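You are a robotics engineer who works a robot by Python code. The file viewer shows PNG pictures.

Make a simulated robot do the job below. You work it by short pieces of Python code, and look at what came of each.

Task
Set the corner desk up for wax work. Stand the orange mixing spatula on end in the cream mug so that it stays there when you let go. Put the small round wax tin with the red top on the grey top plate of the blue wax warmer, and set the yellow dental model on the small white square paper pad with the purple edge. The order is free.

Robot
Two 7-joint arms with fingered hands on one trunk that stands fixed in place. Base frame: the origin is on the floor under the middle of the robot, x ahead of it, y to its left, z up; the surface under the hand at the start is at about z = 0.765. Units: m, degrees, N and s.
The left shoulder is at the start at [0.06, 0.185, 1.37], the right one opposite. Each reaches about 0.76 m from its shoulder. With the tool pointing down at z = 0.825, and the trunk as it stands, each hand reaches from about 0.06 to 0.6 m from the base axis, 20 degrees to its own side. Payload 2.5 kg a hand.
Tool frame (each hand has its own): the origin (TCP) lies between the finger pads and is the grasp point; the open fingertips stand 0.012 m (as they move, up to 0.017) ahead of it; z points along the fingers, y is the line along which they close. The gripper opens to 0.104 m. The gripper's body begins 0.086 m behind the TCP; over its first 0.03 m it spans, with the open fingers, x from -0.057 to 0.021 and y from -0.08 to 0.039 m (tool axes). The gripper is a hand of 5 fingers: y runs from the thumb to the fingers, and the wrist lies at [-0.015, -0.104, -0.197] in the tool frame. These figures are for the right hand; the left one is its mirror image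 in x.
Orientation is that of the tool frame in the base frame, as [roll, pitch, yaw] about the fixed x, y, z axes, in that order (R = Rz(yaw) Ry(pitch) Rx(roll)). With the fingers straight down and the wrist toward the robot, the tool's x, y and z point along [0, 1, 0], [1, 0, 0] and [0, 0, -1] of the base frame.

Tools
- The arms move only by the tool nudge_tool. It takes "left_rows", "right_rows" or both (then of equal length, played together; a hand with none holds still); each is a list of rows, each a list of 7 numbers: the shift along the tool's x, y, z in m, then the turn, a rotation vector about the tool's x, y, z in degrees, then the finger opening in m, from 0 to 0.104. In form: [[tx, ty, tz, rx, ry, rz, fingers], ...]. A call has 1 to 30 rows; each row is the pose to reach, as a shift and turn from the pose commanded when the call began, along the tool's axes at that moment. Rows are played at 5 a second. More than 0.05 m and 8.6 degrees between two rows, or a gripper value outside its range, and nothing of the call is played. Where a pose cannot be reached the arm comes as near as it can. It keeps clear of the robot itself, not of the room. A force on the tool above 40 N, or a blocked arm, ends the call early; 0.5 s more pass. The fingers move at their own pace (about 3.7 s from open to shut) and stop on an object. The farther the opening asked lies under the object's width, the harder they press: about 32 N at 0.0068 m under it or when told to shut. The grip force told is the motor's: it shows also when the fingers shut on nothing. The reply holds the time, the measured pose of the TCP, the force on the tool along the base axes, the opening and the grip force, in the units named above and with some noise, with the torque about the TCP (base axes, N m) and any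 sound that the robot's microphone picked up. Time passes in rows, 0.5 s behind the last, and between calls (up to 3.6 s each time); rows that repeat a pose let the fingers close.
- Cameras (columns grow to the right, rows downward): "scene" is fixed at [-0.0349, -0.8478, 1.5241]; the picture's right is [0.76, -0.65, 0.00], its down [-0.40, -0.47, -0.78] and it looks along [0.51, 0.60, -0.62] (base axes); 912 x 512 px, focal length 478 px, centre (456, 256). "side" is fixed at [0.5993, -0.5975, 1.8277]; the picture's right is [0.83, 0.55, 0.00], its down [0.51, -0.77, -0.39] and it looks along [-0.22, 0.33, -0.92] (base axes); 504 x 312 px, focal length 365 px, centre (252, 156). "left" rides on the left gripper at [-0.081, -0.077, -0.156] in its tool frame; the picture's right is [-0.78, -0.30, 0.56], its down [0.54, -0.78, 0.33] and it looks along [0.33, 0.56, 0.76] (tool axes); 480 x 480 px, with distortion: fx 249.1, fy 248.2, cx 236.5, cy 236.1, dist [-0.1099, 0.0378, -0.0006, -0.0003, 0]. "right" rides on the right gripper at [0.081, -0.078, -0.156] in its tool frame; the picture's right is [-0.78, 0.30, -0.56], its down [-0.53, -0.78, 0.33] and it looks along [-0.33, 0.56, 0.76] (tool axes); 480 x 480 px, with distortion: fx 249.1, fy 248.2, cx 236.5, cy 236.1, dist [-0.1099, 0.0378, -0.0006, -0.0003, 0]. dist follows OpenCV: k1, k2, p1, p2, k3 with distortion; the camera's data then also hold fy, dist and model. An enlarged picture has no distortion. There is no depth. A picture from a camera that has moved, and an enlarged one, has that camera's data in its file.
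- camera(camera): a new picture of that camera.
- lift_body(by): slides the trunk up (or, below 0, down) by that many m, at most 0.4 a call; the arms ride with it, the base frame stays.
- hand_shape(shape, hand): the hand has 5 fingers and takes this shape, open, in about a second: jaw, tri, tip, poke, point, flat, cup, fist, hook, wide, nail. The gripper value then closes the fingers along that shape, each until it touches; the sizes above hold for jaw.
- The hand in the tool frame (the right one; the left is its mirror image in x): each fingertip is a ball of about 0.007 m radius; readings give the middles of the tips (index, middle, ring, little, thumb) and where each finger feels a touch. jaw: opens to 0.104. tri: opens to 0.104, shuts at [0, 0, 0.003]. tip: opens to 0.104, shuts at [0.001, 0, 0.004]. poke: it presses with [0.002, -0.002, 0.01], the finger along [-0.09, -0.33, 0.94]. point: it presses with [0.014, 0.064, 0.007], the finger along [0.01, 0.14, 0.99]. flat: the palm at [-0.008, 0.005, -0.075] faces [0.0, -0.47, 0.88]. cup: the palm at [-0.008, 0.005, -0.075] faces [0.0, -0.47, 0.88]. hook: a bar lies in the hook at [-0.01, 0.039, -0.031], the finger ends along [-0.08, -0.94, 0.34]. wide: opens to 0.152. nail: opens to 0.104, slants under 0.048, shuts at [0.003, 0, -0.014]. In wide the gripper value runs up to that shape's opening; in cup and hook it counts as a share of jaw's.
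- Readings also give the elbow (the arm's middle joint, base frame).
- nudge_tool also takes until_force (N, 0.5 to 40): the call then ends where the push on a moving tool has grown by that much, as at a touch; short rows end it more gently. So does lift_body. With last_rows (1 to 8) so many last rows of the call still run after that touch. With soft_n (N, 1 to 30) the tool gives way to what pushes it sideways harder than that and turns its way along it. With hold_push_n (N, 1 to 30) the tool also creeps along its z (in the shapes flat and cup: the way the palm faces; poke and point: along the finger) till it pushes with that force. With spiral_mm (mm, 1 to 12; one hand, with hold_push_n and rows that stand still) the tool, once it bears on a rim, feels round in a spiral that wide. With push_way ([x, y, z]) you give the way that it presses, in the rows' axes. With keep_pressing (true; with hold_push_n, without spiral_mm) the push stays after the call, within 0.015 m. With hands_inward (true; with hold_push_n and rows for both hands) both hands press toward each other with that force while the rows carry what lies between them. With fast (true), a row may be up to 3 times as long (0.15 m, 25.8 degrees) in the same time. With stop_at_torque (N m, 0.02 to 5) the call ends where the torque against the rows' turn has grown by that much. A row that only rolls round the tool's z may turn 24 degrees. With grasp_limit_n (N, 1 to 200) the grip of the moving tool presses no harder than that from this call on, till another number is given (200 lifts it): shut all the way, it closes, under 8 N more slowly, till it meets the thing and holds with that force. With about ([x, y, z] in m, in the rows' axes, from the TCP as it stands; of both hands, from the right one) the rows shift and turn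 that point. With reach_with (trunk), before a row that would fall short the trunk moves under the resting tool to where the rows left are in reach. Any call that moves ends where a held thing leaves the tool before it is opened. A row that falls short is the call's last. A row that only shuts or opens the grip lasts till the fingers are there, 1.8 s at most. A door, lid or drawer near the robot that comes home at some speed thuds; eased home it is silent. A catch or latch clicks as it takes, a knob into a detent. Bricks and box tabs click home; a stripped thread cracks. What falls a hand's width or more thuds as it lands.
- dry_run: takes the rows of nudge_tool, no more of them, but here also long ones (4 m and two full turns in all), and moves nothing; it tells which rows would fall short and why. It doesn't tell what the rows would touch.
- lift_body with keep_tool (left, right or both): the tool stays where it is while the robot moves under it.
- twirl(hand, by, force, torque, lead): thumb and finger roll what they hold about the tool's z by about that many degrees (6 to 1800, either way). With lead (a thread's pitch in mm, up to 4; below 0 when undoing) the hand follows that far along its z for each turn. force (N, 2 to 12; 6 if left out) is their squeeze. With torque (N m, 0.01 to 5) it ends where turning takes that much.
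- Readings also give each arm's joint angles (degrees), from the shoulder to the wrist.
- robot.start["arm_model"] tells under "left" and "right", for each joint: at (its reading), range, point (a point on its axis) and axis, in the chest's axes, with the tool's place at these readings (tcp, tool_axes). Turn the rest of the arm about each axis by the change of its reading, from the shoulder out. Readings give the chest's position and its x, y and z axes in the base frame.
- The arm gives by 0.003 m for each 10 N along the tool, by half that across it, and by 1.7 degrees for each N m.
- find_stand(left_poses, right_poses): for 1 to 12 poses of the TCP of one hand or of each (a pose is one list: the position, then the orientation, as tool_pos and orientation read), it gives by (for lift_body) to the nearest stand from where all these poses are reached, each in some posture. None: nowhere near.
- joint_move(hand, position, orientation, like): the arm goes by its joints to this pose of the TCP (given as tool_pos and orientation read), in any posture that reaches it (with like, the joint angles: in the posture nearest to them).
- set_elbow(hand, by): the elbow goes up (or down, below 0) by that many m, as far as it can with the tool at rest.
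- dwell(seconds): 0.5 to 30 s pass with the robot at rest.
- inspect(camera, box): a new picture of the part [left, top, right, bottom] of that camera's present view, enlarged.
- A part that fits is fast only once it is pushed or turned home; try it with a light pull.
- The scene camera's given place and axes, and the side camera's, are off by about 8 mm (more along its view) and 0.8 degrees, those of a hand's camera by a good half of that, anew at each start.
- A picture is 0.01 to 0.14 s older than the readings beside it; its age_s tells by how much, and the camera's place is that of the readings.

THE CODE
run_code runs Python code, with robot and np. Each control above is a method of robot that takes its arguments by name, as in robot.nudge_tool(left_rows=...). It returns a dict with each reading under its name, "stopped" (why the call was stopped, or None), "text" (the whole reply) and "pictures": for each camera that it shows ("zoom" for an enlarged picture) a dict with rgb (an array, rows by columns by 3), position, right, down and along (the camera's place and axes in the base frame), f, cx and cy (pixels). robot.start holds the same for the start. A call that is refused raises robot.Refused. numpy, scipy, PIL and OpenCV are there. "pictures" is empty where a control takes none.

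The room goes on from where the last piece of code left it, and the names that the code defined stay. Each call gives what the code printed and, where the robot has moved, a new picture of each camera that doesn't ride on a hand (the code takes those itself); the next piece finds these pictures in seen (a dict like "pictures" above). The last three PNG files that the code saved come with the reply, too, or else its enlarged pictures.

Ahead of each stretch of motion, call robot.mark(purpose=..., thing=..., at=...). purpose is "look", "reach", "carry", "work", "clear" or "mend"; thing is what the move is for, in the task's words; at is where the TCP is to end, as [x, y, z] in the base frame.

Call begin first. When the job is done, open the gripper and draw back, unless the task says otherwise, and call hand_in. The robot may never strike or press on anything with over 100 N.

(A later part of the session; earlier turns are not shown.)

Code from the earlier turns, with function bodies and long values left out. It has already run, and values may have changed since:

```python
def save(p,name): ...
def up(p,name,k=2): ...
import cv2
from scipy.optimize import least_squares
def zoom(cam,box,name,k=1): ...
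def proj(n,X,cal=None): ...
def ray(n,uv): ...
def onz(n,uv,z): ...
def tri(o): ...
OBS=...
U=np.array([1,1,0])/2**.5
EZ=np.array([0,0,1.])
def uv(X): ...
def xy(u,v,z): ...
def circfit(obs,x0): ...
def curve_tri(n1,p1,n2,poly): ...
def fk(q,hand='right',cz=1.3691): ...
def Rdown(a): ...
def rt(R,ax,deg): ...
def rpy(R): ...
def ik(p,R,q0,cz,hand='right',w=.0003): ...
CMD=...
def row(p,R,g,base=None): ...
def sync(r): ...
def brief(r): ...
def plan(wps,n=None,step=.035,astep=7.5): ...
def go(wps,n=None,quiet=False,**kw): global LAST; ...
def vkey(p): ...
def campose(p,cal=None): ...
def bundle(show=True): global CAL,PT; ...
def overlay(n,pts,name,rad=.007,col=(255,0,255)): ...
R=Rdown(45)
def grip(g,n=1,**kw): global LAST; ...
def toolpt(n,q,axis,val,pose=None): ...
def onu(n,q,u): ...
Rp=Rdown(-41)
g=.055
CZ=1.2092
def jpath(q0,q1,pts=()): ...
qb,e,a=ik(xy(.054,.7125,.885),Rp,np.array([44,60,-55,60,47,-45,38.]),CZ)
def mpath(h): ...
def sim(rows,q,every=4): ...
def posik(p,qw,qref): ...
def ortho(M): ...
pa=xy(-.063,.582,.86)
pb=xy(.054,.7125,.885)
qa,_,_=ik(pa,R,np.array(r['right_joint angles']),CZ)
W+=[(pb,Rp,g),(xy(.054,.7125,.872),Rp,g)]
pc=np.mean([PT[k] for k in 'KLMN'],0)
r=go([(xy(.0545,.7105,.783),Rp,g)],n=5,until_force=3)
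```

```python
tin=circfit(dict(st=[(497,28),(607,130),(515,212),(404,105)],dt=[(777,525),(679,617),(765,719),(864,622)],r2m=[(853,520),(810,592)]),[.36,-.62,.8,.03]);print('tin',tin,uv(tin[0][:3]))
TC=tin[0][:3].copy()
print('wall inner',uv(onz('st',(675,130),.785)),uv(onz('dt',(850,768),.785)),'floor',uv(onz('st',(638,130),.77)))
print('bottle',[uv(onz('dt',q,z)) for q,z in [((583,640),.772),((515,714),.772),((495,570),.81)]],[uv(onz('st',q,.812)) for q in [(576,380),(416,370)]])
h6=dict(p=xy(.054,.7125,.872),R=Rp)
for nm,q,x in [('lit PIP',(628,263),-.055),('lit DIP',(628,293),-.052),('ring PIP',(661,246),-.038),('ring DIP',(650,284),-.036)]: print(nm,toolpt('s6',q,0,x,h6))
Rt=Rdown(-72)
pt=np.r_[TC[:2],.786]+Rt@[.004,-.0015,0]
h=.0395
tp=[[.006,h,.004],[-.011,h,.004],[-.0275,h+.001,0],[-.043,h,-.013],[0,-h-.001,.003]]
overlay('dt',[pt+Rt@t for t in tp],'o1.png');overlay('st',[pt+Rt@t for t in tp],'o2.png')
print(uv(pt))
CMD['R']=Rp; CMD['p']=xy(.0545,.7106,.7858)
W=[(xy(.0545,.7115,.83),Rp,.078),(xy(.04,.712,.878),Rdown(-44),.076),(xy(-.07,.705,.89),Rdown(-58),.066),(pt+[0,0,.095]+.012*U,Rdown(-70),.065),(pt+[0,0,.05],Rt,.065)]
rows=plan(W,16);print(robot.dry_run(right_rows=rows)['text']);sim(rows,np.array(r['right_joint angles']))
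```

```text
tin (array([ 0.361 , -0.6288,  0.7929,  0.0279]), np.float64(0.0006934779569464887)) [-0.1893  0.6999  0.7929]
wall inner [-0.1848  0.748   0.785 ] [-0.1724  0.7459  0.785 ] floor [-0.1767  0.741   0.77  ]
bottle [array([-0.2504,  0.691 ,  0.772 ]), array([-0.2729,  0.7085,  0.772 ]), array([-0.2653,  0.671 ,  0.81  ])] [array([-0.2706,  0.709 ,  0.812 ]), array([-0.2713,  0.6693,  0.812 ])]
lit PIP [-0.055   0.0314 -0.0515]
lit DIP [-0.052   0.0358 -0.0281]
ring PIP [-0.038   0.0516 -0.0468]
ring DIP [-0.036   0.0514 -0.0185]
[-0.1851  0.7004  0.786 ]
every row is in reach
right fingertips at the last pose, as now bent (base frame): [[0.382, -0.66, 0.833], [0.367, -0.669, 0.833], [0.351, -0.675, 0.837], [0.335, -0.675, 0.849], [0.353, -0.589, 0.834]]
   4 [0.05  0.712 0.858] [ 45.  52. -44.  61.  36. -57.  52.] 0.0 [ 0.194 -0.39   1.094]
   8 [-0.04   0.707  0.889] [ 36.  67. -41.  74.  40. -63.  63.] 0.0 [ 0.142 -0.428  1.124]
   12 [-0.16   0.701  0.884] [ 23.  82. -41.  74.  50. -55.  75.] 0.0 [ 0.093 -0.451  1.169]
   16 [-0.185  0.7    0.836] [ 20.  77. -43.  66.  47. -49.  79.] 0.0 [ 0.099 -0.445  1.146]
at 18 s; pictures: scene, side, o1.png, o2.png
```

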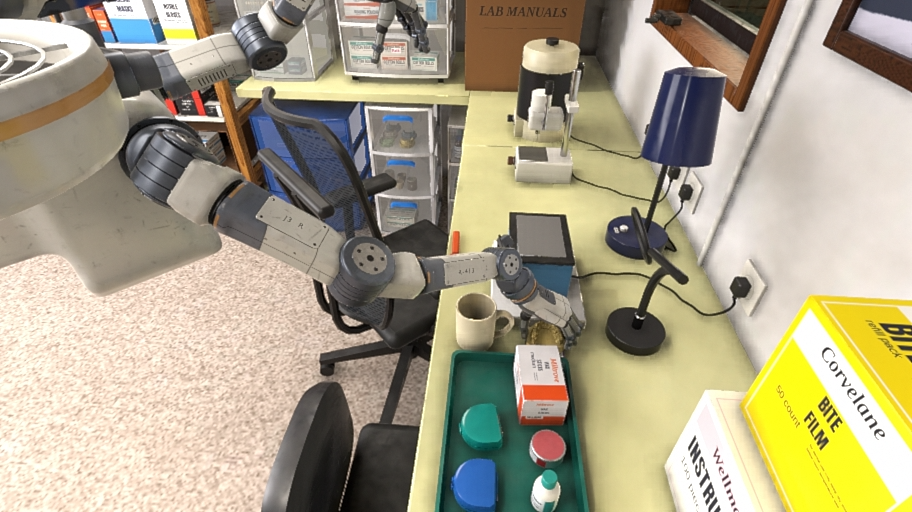

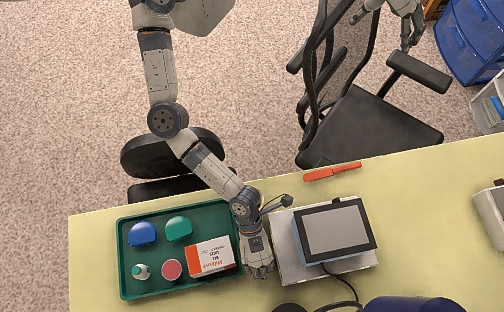

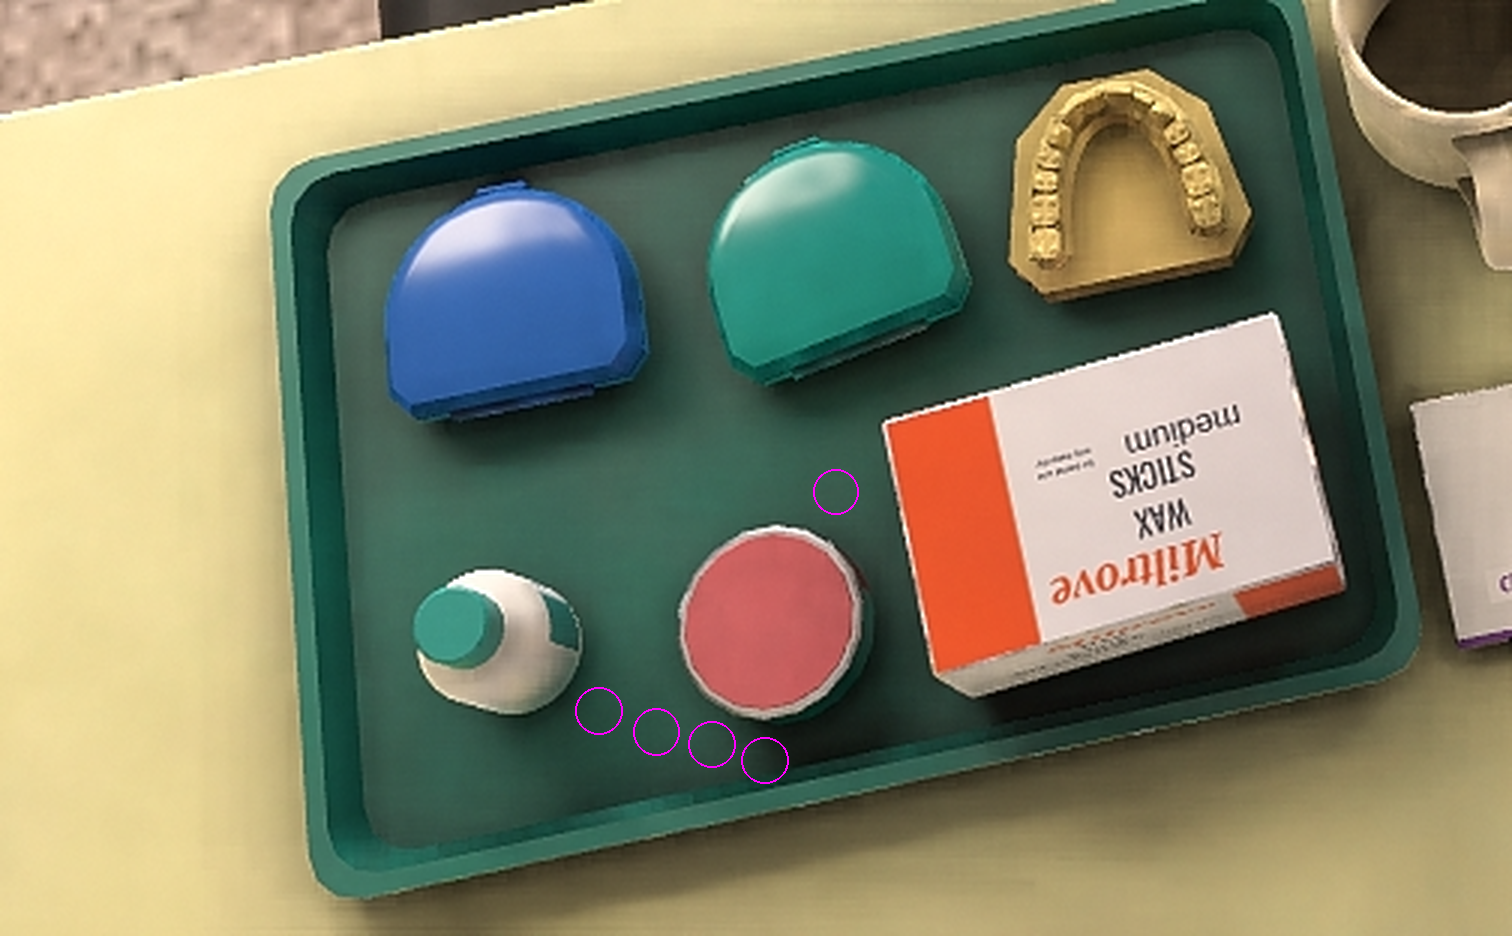

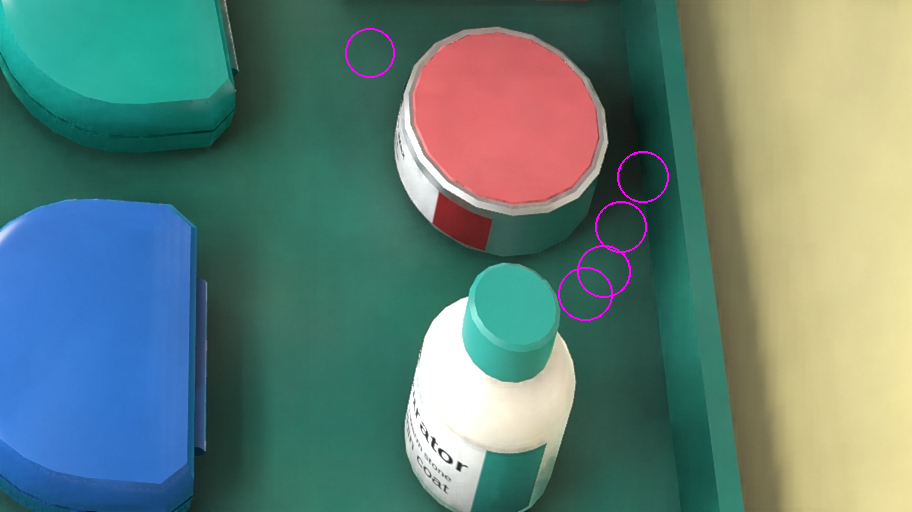

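```python
robot.mark(purpose='clear',thing='yellow dental model',at=[float(a) for a in CMD['p']])
r=grip(.080,1)
robot.mark(purpose='reach',thing='small round wax tin with the red top',at=[float(a) for a in pt])
W[0]=(W[0][0],Rp,.080);W[1]=(W[1][0],W[1][1],.078)
r=go(W,n=16)
zoom('right',[130,140,370,380],'r8',2);zoom('scene',[450,300,630,512],'s8',2);zoom('side',[205,195,305,290],'d8',2)
```

```text
time: 18.6
left_elbow: [0.3207, 0.1459, 1.2599]
right_tool_pos: [0.5422, -0.4629, 0.7857]
right_orientation: [179.8, 0.2, 49.2]
right_wrist_force: [1.1, -0.1, -0.1]
right_mean force: [0.23, -0.02, 0.31]
right_ft_torque: [0.01, -0.01, -0.02]
right_width: 0.0804
right_gripper_force: 0.0
right_shape: jaw
right_fingertips: [[0.0057, 0.0474, 0.0037], [-0.0111, 0.0474, 0.0033], [-0.0283, 0.0486, -0.0008], [-0.0421, 0.0472, -0.0143], [0.0, -0.0479, 0.0027]]
right_joint angles: [43.1, 43.7, -46.4, 45.7, 32.7, -44.8, 50.1]
right_elbow: [0.2121, -0.3622, 1.0704]
right joints allow a turn about the tool's z of: [30.0, -20.0]
chest position: [-0.0003, 0.0003, 1.2094]
uv [0.0561 0.7107 0.7857] stopped None
time: 22.2
left_elbow: [0.3207, 0.1459, 1.2599]
right_tool_pos: [0.3641, -0.6267, 0.836]
right_orientation: [-179.9, -0.2, 18.2]
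right_wrist_force: [0.4, 0.3, 0.2]
right_ft_torque: [-0.02, -0.02, 0.01]
right_width: 0.0662
right_gripper_force: 0.1
right_shape: jaw
right_fingertips: [[0.006, 0.04, 0.0034], [-0.0108, 0.0397, 0.0043], [-0.0278, 0.0411, -0.0004], [-0.0421, 0.0412, -0.0117], [0.0006, -0.0409, 0.0029]]
right_joint angles: [18.9, 77.1, -41.6, 65.9, 47.0, -49.2, 77.9]
right_elbow: [0.0988, -0.4446, 1.1479]
right joints allow a turn about the tool's z of: [50.0, -30.0]
chest position: [-0.0003, 0.0003, 1.2096]
uv [-0.1857  0.7006  0.836 ] stopped None
r8 1.89 times; it has an f, cx and cy of its own (960, 960, 3) 939.6 423.4 380.0 None None
s8 2.41 times; it has an f, cx and cy of its own (1024, 1824, 3) 2306.8 506.2 -212.6 None None
d8 3.28 times; it has an f, cx and cy of its own (624, 1008, 3) 2399.8 484.2 -256.2 None None
at 22 s; pictures: scene, side, r8.png, s8.png, d8.png
```

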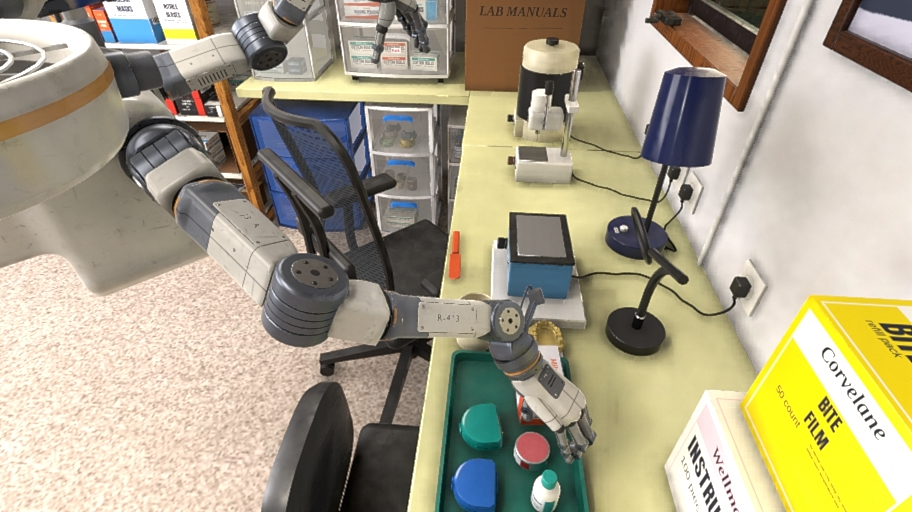

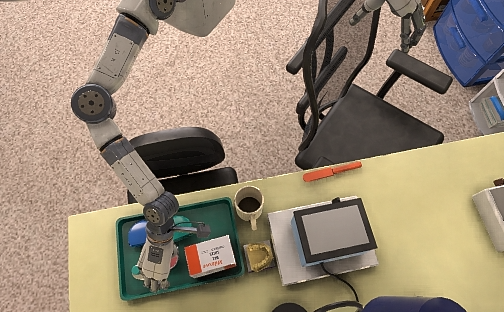

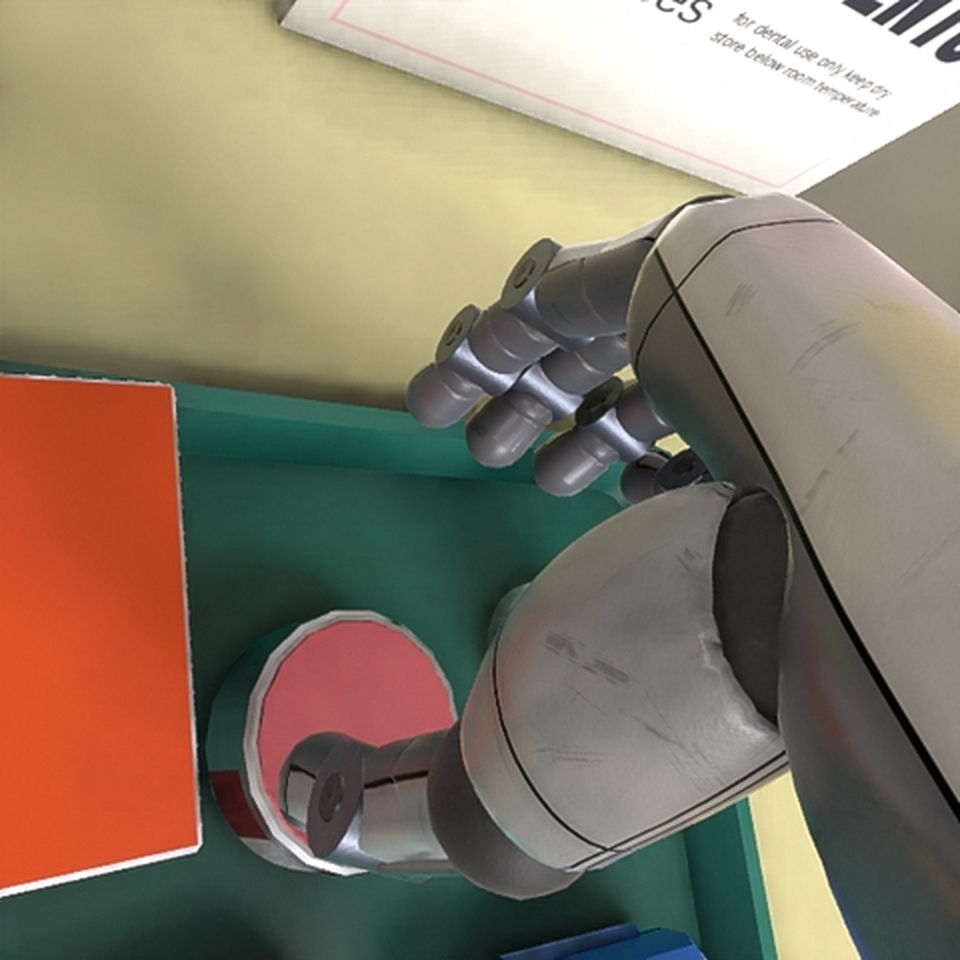

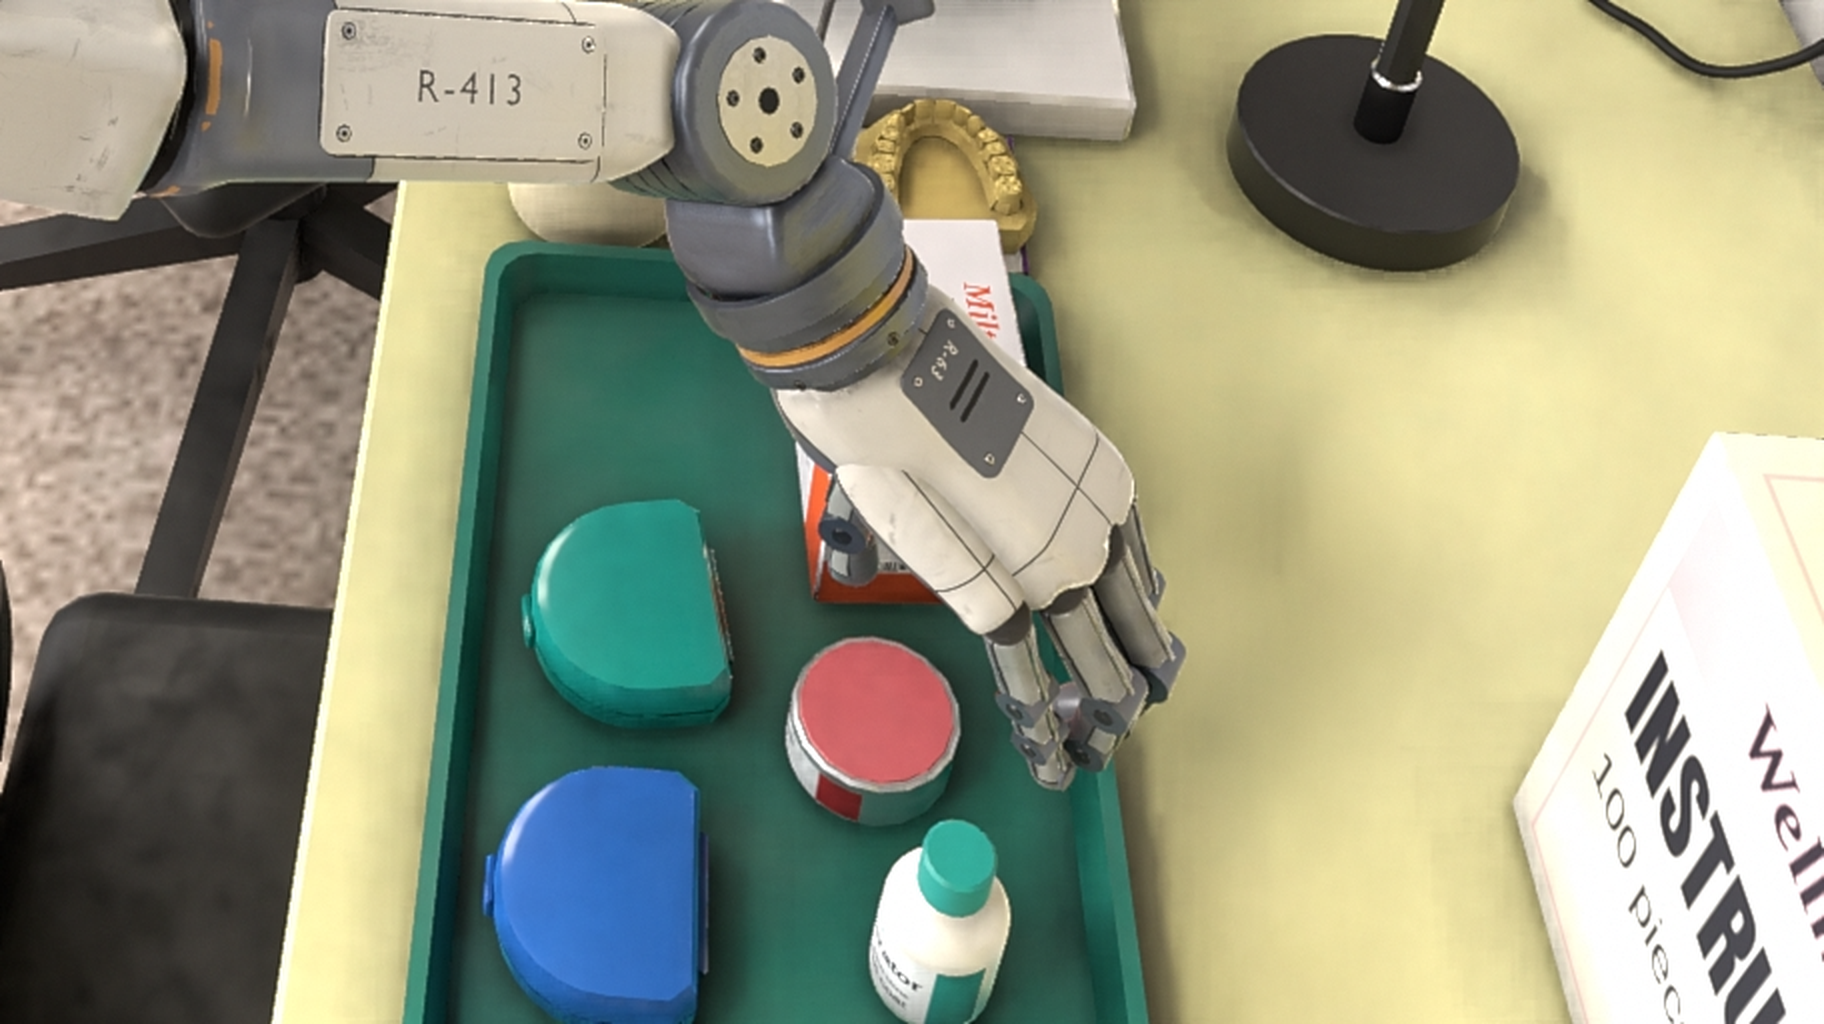

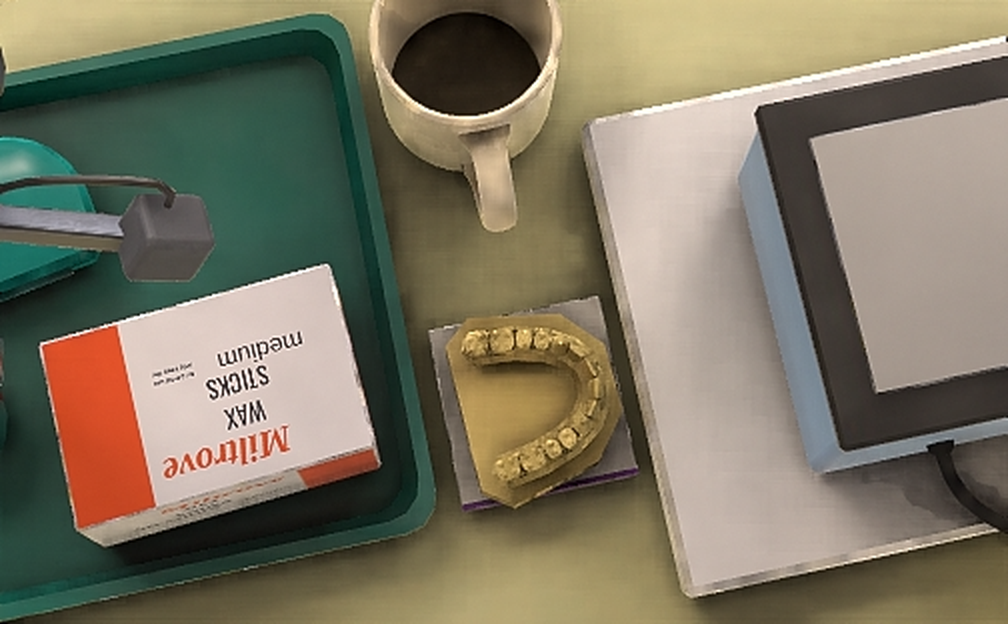

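```python
tin2=circfit(dict(s8=[(868,637),(959,720),(878,793),(792,708)],r8=[(350,611),(243,740),(272,655),(455,705),(340,875),(262,828)]),[.35,-.61,.793,.028]);print('tin',tin2,uv(tin2[0][:3]))
print('check G,H',proj('r8',PT['G']),proj('r8',PT['H']),'seen (175,385),(201,848)')
print('cap',uv(onz('s8',(960,850),.8447)))
TC=tin2[0][:3].copy()
for hd in (-72,-62):
    Rt=Rdown(hd); pt=np.r_[TC[:2],.785]+Rt@[.004,0,0]
    print(hd,uv(pt))
    for nm,a,rad in [('litPIP',[-.055,.031,-.05],.012),('litDIP',[-.052,.036,-.028],.020),('litDIPc',[-.052,.028,-.028],.020),('littip',[-.05,.026,-.012],.020),('palm',[-.058,0,-.07],.012)]:
        X=pt+Rt@a; print('  ',nm,uv(X),(np.linalg.norm((X-PT['cap'])[:2])-rad).round(4))
    print('  thumb',uv(pt+Rt@[0,-.046,-.05]),'idx',uv(pt+Rt@[.022,.03,-.05]))
```

```text
tin (array([ 0.3365, -0.6132,  0.7923,  0.0279]), np.float64(0.00223740095192438)) [-0.1957  0.6715  0.7923]
check G,H [174.1123 384.2407] [202.8377 847.1441] seen (175,385),(201,848)
cap [-0.2684  0.6899  0.8447]
-72 [-0.1921  0.6733  0.785 ]
   litPIP [-0.2552  0.676   0.835 ] 0.008
   litDIP [-0.2548  0.6818  0.813 ] -0.0031
   litDIPc [-0.2512  0.6747  0.813 ] 0.0039
   littip [-0.2485  0.6738  0.797 ] 0.0065
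   palm [-0.2438  0.647   0.855 ] 0.038
  thumb [-0.1712  0.6323  0.835 ] idx [-0.1861  0.71    0.835 ]
-62 [-0.1919  0.6727  0.785 ]
   litPIP [-0.2535  0.6862  0.835 ] 0.0045
   litDIP [-0.2521  0.6919  0.813 ] -0.0024
   litDIPc [-0.2498  0.6842  0.813 ] 0.0006
   littip [-0.2473  0.6829  0.797 ] 0.0034
   palm [-0.2473  0.6557  0.855 ] 0.0288
  thumb [-0.1784  0.6287  0.835 ] idx [-0.1796  0.7078  0.835 ]
at 22 s; pictures: none, as the robot has not moved
```

```python
tin2=circfit(dict(s8=[(868,637),(959,720),(878,793),(792,708)],r8=[(350,611),(243,740),(272,655),(455,705),(262,828)]),[.35,-.61,.793,.028]);print('tin',tin2,uv(tin2[0][:3]))
TC=tin2[0][:3].copy()
def poly(n,pts,z): return np.array([uv(onz(n,q,z))[:2] for q in pts],np.float32)
green=poly('dt',[(708,275),(728,360),(765,385),(795,380),(930,330),(955,312),(970,280),(935,195),(820,140)],.785)
blue=poly('dt',[(385,330),(390,400),(415,421),(450,422),(595,395),(635,380),(650,350),(635,270),(520,185)],.785)
box=np.array([uv(PT[k])[:2] for k in 'EFGH'],np.float32)
def dpoly(P,X,top):
    d=-cv2.pointPolygonTest(P*1000,(float(X[0]*1000),float(X[1]*1000)),True)/1000; dz=X[2]-top
    return np.hypot(max(d,0),max(dz,0))
def dcyl(c,rad,top,X): return np.hypot(max(np.linalg.norm(X[:2]-c)-rad,0),max(X[2]-top,0))
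h=.040
HM=dict(it=([.006,h,.004],.007),idip=([.008,h+.0045,-.014],.008),ipip=([.011,.041,-.0425],.01),mt=([-.011,h+.003,.002],.009),mdip=([-.011,h+.014,-.012],.009),mpip=([-.01,.056,-.04],.01),rt=([-.028,h+.002,0],.008),rdip=([-.029,.051,-.0185],.009),lt=([-.043,h,-.012],.007),ltc=([-.043,.026,-.012],.007),ldip=([-.045,.032,-.028],.008),lpip=([-.047,.031,-.05],.009),palm=([-.046,0,-.08],.012),palm2=([-.044,-.03,-.095],.012),tt=([0,-h-.001,.003],.008),tip=([0,-h-.006,-.0175],.010),tm=([0,-.045,-.05],.011))
for hd in (-45,-35,-30,-25,-20,-15,-10):
    Rt=Rdown(hd); pt=np.r_[TC[:2],.786]+Rt@[.004,0,0]; out={}
    for k,(a,rad) in HM.items():
        X=uv(pt+Rt@a)
        for o,d in dict(green=dpoly(green,X,.80),blue=dpoly(blue,X,.80),box=dpoly(box,X,.84),bottle=min(dcyl([-.2696,.69],.02,.822,X),dcyl([-.2696,.69],.012,.845,X)),wall=np.hypot(max(.746-X[1],0),max(X[2]-.785,0))).items():
            if o not in out or d-rad<out[o][0]: out[o]=(round(float(d-rad),4),k)
    print(hd,out)
```

```text
tin (array([ 0.3367, -0.6135,  0.7922,  0.0277]), np.float64(0.001960892478932358)) [-0.1957  0.6719  0.7922]
-45 {'green': (-0.0046, 'tip'), 'blue': (0.0215, 'tip'), 'box': (0.0335, 'ipip'), 'bottle': (0.0077, 'ldip'), 'wall': (0.0149, 'mdip')}
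-35 {'green': (0.0003, 'tip'), 'blue': (0.0148, 'tip'), 'box': (0.0264, 'ipip'), 'bottle': (0.0155, 'ltc'), 'wall': (0.0146, 'mdip')}
-30 {'green': (0.0033, 'tip'), 'blue': (0.0118, 'tip'), 'box': (0.0231, 'ipip'), 'bottle': (0.0185, 'palm'), 'wall': (0.015, 'mdip')}
-25 {'green': (0.0067, 'tip'), 'blue': (0.0091, 'tip'), 'box': (0.0199, 'ipip'), 'bottle': (0.0189, 'palm'), 'wall': (0.0157, 'mdip')}
-20 {'green': (0.0105, 'tip'), 'blue': (0.0067, 'tip'), 'box': (0.0169, 'ipip'), 'bottle': (0.0198, 'palm'), 'wall': (0.0167, 'mdip')}
-15 {'green': (0.0144, 'tip'), 'blue': (0.0054, 'tip'), 'box': (0.0142, 'ipip'), 'bottle': (0.0212, 'palm'), 'wall': (0.0168, 'lt')}
-10 {'green': (0.0184, 'tip'), 'blue': (0.0054, 'tip'), 'box': (0.0116, 'ipip'), 'bottle': (0.023, 'palm'), 'wall': (0.016, 'lt')}
at 22 s; pictures: none, as the robot has not moved
```

```python
Rt=Rdown(-23); pt=np.r_[TC[:2],.785]+Rt@[.004,0,0]
robot.mark(purpose='reach',thing='small round wax tin with the red top',at=[float(a) for a in pt])
r=go([(xy(-.188,.687,.831),Rdown(-44),.068),(pt+[0,0,.026],Rt,.069)],n=8)
zoom('right',[130,140,370,380],'r9',2);zoom('scene',[450,370,630,512],'s9',1)
tips=np.array(r['right_fingertips'])
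overlay('r9',[pt+Rt@t for t in tips],'o1.png')
```

```text
time: 24.3
left_elbow: [0.3207, 0.1459, 1.2599]
right_tool_pos: [0.3393, -0.6079, 0.8132]
right_orientation: [180.0, 0.1, 67.1]
right_wrist_force: [0.0, 0.4, -0.2]
right_ft_torque: [0.0, -0.01, 0.02]
right_width: 0.0693
right_gripper_force: 0.0
right_shape: jaw
right_fingertips: [[0.0056, 0.0408, 0.0037], [-0.0118, 0.0412, 0.0041], [-0.0278, 0.0411, -0.0004], [-0.0426, 0.0436, -0.0126], [-0.0002, -0.0427, 0.0027]]
right_joint angles: [-2.5, 83.4, -38.1, 60.0, 129.9, -16.6, -31.0]
right_elbow: [0.0741, -0.4526, 1.1655]
right joints allow a turn about the tool's z of: [0.0, 0.0]
chest position: [-0.0003, 0.0004, 1.2096]
uv [-0.1899  0.6698  0.8132] stopped None
r9 1.89 times; it has an f, cx and cy of its own (960, 960, 3) 939.6 423.4 380.0 None None
s9 3.61 times; it has an f, cx and cy of its own (512, 912, 3) 1722.0 153.1 -411.0 None None
at 24 s; pictures: scene, side, r9.png, s9.png, o1.png
```

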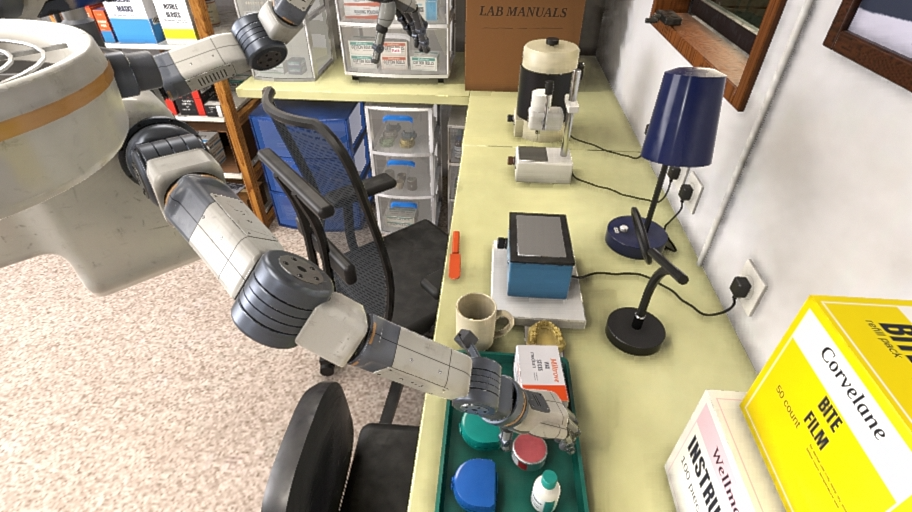

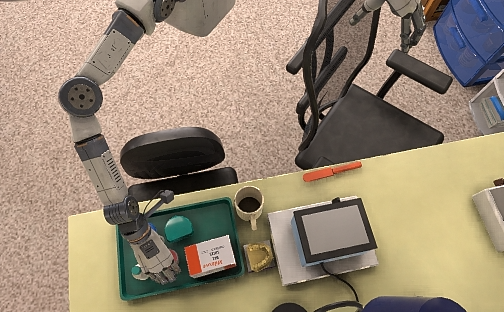

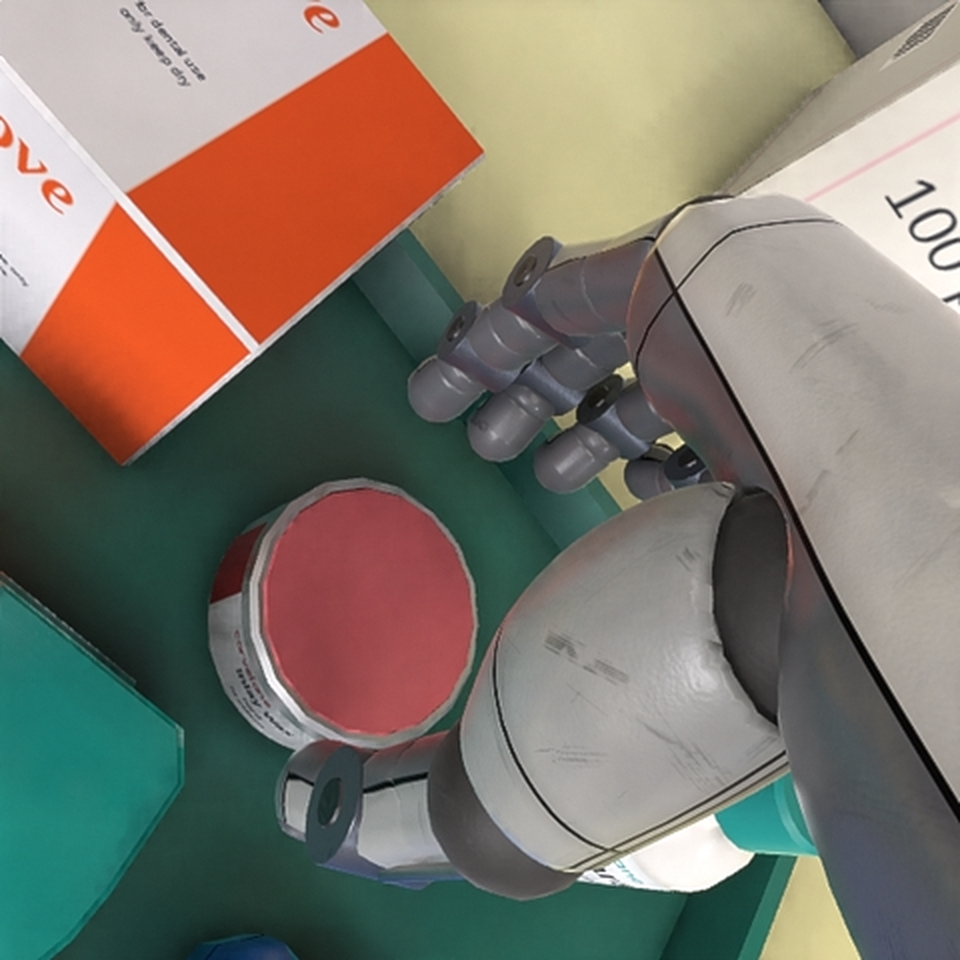

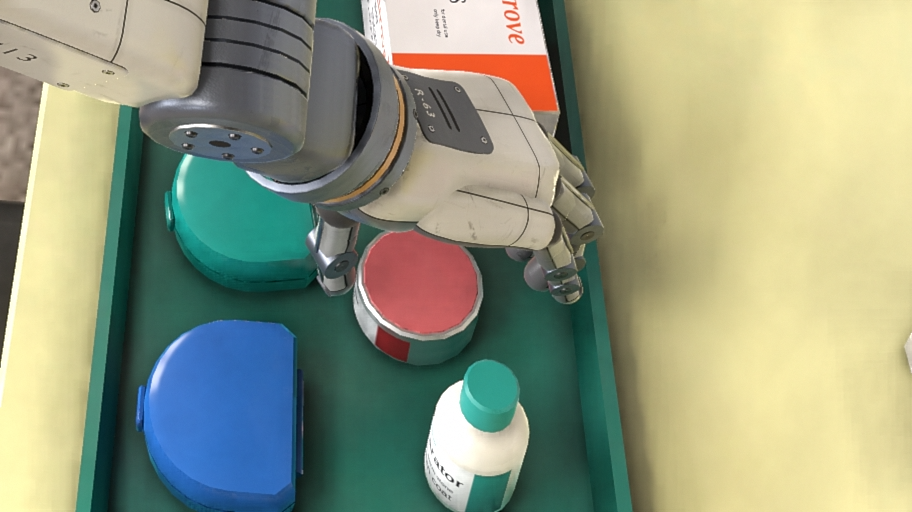

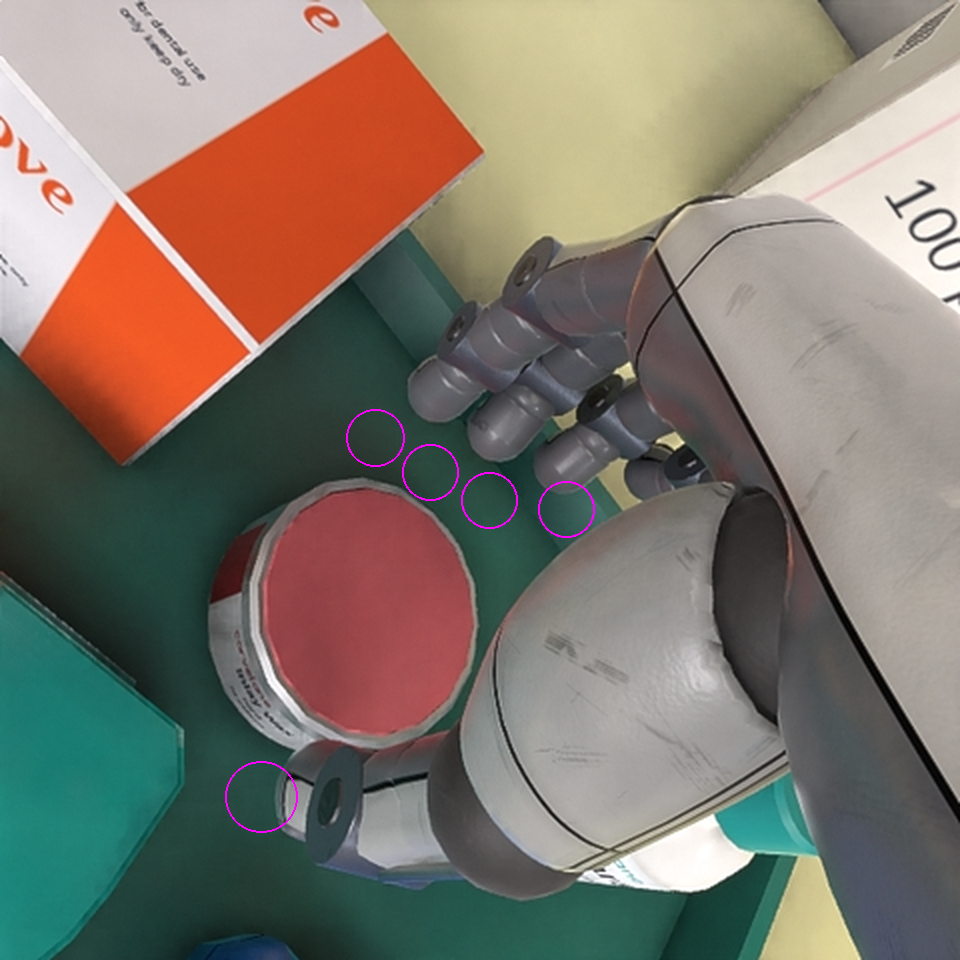

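```python
tin3=circfit(dict(s9=[(483,288),(424,342),(358,279),(465,247),(380,325)],r9=[(360,478),(247,600),(477,620),(375,748),(290,505),(450,705)]),[.35,-.61,.793,.028]);print('tin',tin3,uv(tin3[0][:3]))
print(proj('r9',PT['G']),proj('r9',PT['H']),proj('r9',PT['J']),'seen (484,153),(254,350),(387,32)')
for k,q in dict(G=(484,153),H=(254,350),J=(387,32),I=(123,197)).items(): OBS[k]['r9']=q
OBS['G']['r8']=(175,385);OBS['H']['r8']=(201,848)
bundle(False)
tin3=circfit(dict(s9=[(483,288),(424,342),(358,279),(465,247),(380,325)],r9=[(360,478),(247,600),(477,620),(375,748),(290,505),(450,705)]),[.35,-.61,.793,.028]);print('tin',tin3,uv(tin3[0][:3]))
print('box bottom',[uv(onz('r9',(123,463),z)) for z in (.768,.77,.772)],uv(PT['H']))
print(uv(CMD['p']))
```

```text
tin (array([ 0.3352, -0.6129,  0.791 ,  0.0282]), np.float64(0.0006839742646791297)) [-0.1964  0.6704  0.791 ]
[484.8812 158.6396] [258.9086 355.9586] [387.7176  41.3416] seen (484,153),(254,350),(387,32)
scene [0.0045 0.0031 0.0094] [-0.0285  0.2698 -0.1389]
side [-0.0034 -0.0007  0.0068] [-0.0832  0.2463 -0.0113]
right [ 0.0043 -0.0032  0.0048] [-0.0824 -0.5205 -0.0332]
left [ 0.0012 -0.0009  0.0028] [ 0.1774  0.2601 -0.0768]
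view [ 0.0012  0.0001 -0.0007] [ 0.1923  0.0006 -0.0905]
view [-0.0008  0.0002 -0.0007] [-0.0263 -0.0398 -0.0519]
view [ 0.0007 -0.0011  0.0004] [-0.0803 -0.0708  0.0975]
view [-0.0004 -0.0001  0.0006] [-0.0292 -0.0162  0.0344]
view [0.0002 0.0003 0.001 ] [-0.0845 -0.0147  0.0176]
view [-0.0001 -0.     -0.0003] [ 0.0036 -0.0139 -0.017 ]
cost 66.0392149147894
tin (array([ 0.3348, -0.6129,  0.7918,  0.028 ]), np.float64(0.000675680531478557)) [-0.1966  0.6701  0.7918]
box bottom [array([-0.1404,  0.6585,  0.768 ]), array([-0.1405,  0.6576,  0.77  ]), array([-0.1405,  0.6568,  0.772 ])] [-0.1407  0.6566  0.8401]
[-0.192   0.6704  0.811 ]
at 24 s; pictures: none, as the robot has not moved
```

```python
TC=tin3[0][:3].copy(); pt=np.r_[TC[:2],.7848]+Rt@[.0035,0,0]
r=go([(pt,Rt,.069)],n=5,until_force=4)
if not r['stopped']: r=grip(.040,2,grasp_limit_n=9)
zoom('right',[130,140,370,380],'r10',2)
```

```text
time: 25.8
left_elbow: [0.3207, 0.1459, 1.2599]
right_tool_pos: [0.3362, -0.6105, 0.7857]
right_orientation: [-179.9, 0.0, 67.1]
right_wrist_force: [-0.1, -0.4, -0.4]
right_ft_torque: [0.01, 0.04, 0.0]
right_width: 0.0693
right_gripper_force: 0.0
right_shape: jaw
right_fingertips: [[0.0056, 0.0408, 0.0037], [-0.0118, 0.0412, 0.0041], [-0.0278, 0.0411, -0.0004], [-0.0426, 0.0436, -0.0126], [-0.0002, -0.0427, 0.0027]]
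right_joint angles: [-0.3, 76.9, -36.8, 54.0, 127.7, -18.0, -35.0]
right_elbow: [0.0725, -0.4476, 1.1368]
right joints allow a turn about the tool's z of: [0.0, -20.0]
chest position: [-0.0003, 0.0003, 1.2096]
uv [-0.194   0.6694  0.7857] stopped None
time: 27.0
left_elbow: [0.3207, 0.1459, 1.2599]
right_tool_pos: [0.3362, -0.6107, 0.7857]
right_orientation: [179.8, -0.1, 67.0]
right_wrist_force: [0.3, 0.7, -0.8]
right_mean force: [-0.08, 0.03, 0.28]
right_ft_torque: [0.01, 0.02, 0.03]
right_width: 0.0482
right_gripper_force: 9.0
right_shape: jaw
right_fingertips: [[0.0061, 0.0305, 0.0041], [-0.0109, 0.0313, 0.0038], [-0.0276, 0.0245, -0.0002], [-0.0417, 0.0269, -0.0113], [0.0008, -0.0335, 0.003]]
right_touch: [[0.0051, 0.0261, 0.0041], [-0.0104, 0.0256, 0.0047], -, -, [-0.0015, -0.0283, 0.0033]]
right_joint angles: [-0.3, 77.0, -36.8, 54.0, 127.7, -17.9, -35.0]
right_elbow: [0.0783, -0.4454, 1.1381]
right joints allow a turn about the tool's z of: [0.0, -20.0]
chest position: [-0.0003, 0.0002, 1.2096]
uv [-0.1941  0.6696  0.7857] stopped None
r10 1.89 times; it has an f, cx and cy of its own (960, 960, 3) 939.6 423.4 380.0 None None
at 27 s; pictures: scene, side, r10.png
```

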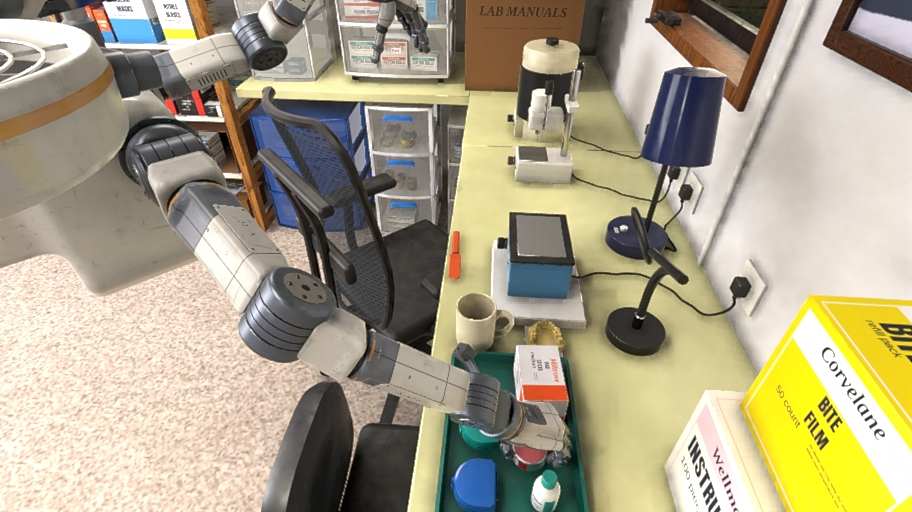

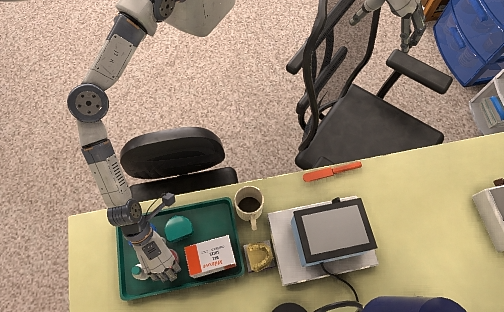

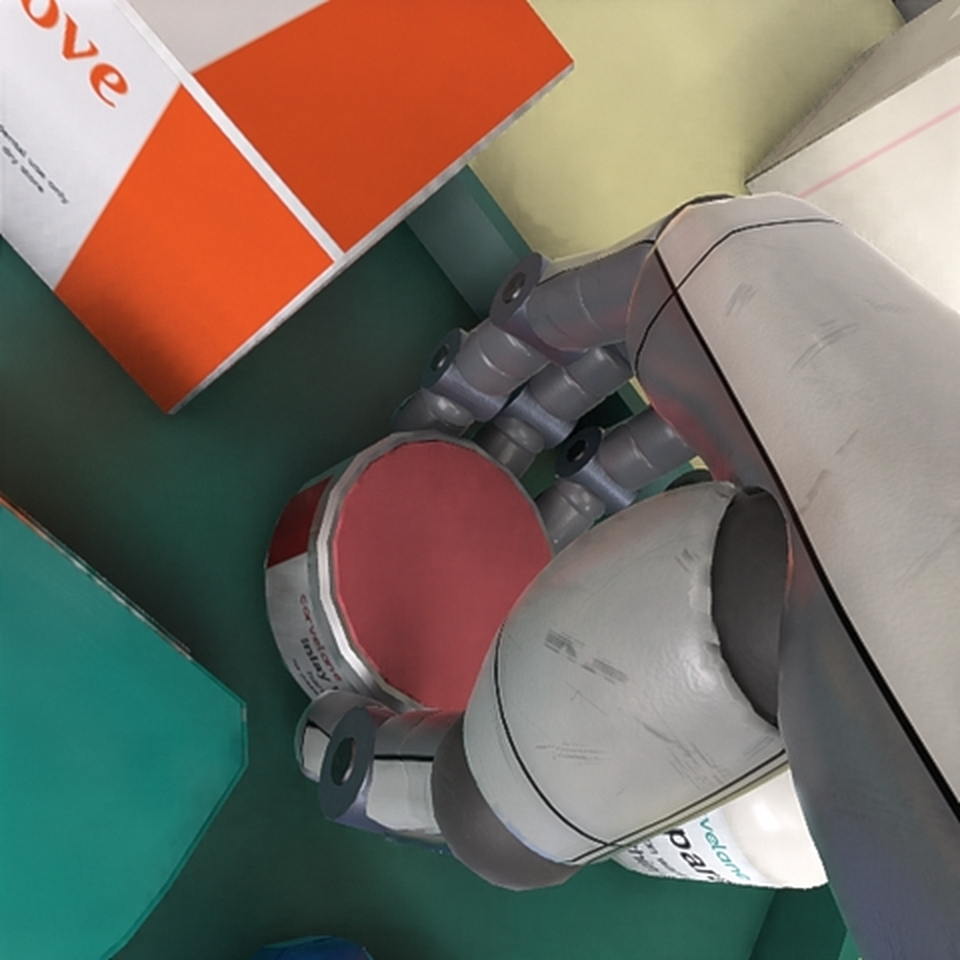

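```python
g=.040; Rw=Rdown(-14); pw=xy(.235,.696,.915)
W=[(pt+[0,0,.06],Rt,g),(xy(-.17,.672,.893),Rdown(-24),g),(xy(0.0,.683,.948),Rdown(-21),g),(xy(.17,.694,.958),Rdown(-16),g),(xy(.228,.696,.946),Rw,g),(pw+[0,0,.010],Rw,g)]
rows=plan(W,20);print(len(rows),robot.dry_run(right_rows=rows+[row(pw-[0,0,.006],Rw,g)])['text']);sim(rows,np.array(r['right_joint angles']),2)
```

```text
20 every row is in reach
right fingertips at the last pose, as now bent (base frame): [[0.69, -0.328, 0.906], [0.686, -0.344, 0.906], [0.676, -0.359, 0.91], [0.674, -0.373, 0.922], [0.626, -0.318, 0.907]]
   2 [-0.193  0.669  0.817] [ -5.  85. -38.  62. 132. -16. -32.] 0.0 [ 0.073 -0.453  1.173]
   4 [-0.19   0.669  0.863] [ -6.  96. -42.  70. 142. -14. -32.] 0.0 [ 0.076 -0.455  1.222]
   6 [-0.156  0.673  0.903] [-19. 107. -32.  77. 141. -11. -20.] 0.0 [ 0.097 -0.447  1.267]
   8 [-0.096  0.677  0.929] [-32. 118. -22.  82. 145.  -7. -11.] 0.0 [ 0.141 -0.426  1.302]
   10 [-0.02   0.682  0.945] [-43. 131. -14.  83. 151.  -6.  -3.] 0.0 [ 0.193 -0.392  1.322]
   12 [0.05  0.686 0.953] [-52. 141.  -8.  78. 155.  -7.   2.] 0.0 [ 0.236 -0.357  1.323]
   14 [0.116 0.691 0.957] [-59. 147.   1.  69. 146. -13.  14.] 0.0 [ 0.265 -0.332  1.309]
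   16 [0.174 0.694 0.958] [-66. 147.  17.  61. 125. -21.  29.] 0.0053 [ 0.277 -0.327  1.285]
   18 [0.222 0.696 0.949] [-66. 147.  22.  64. 110. -22.  41.] 0.0344 [ 0.278 -0.326  1.286]
   20 [0.235 0.696 0.925] [-66. 147.  21.  68. 101. -19.  51.] 0.0534 [ 0.278 -0.326  1.286]
at 27 s; pictures: scene, side
```

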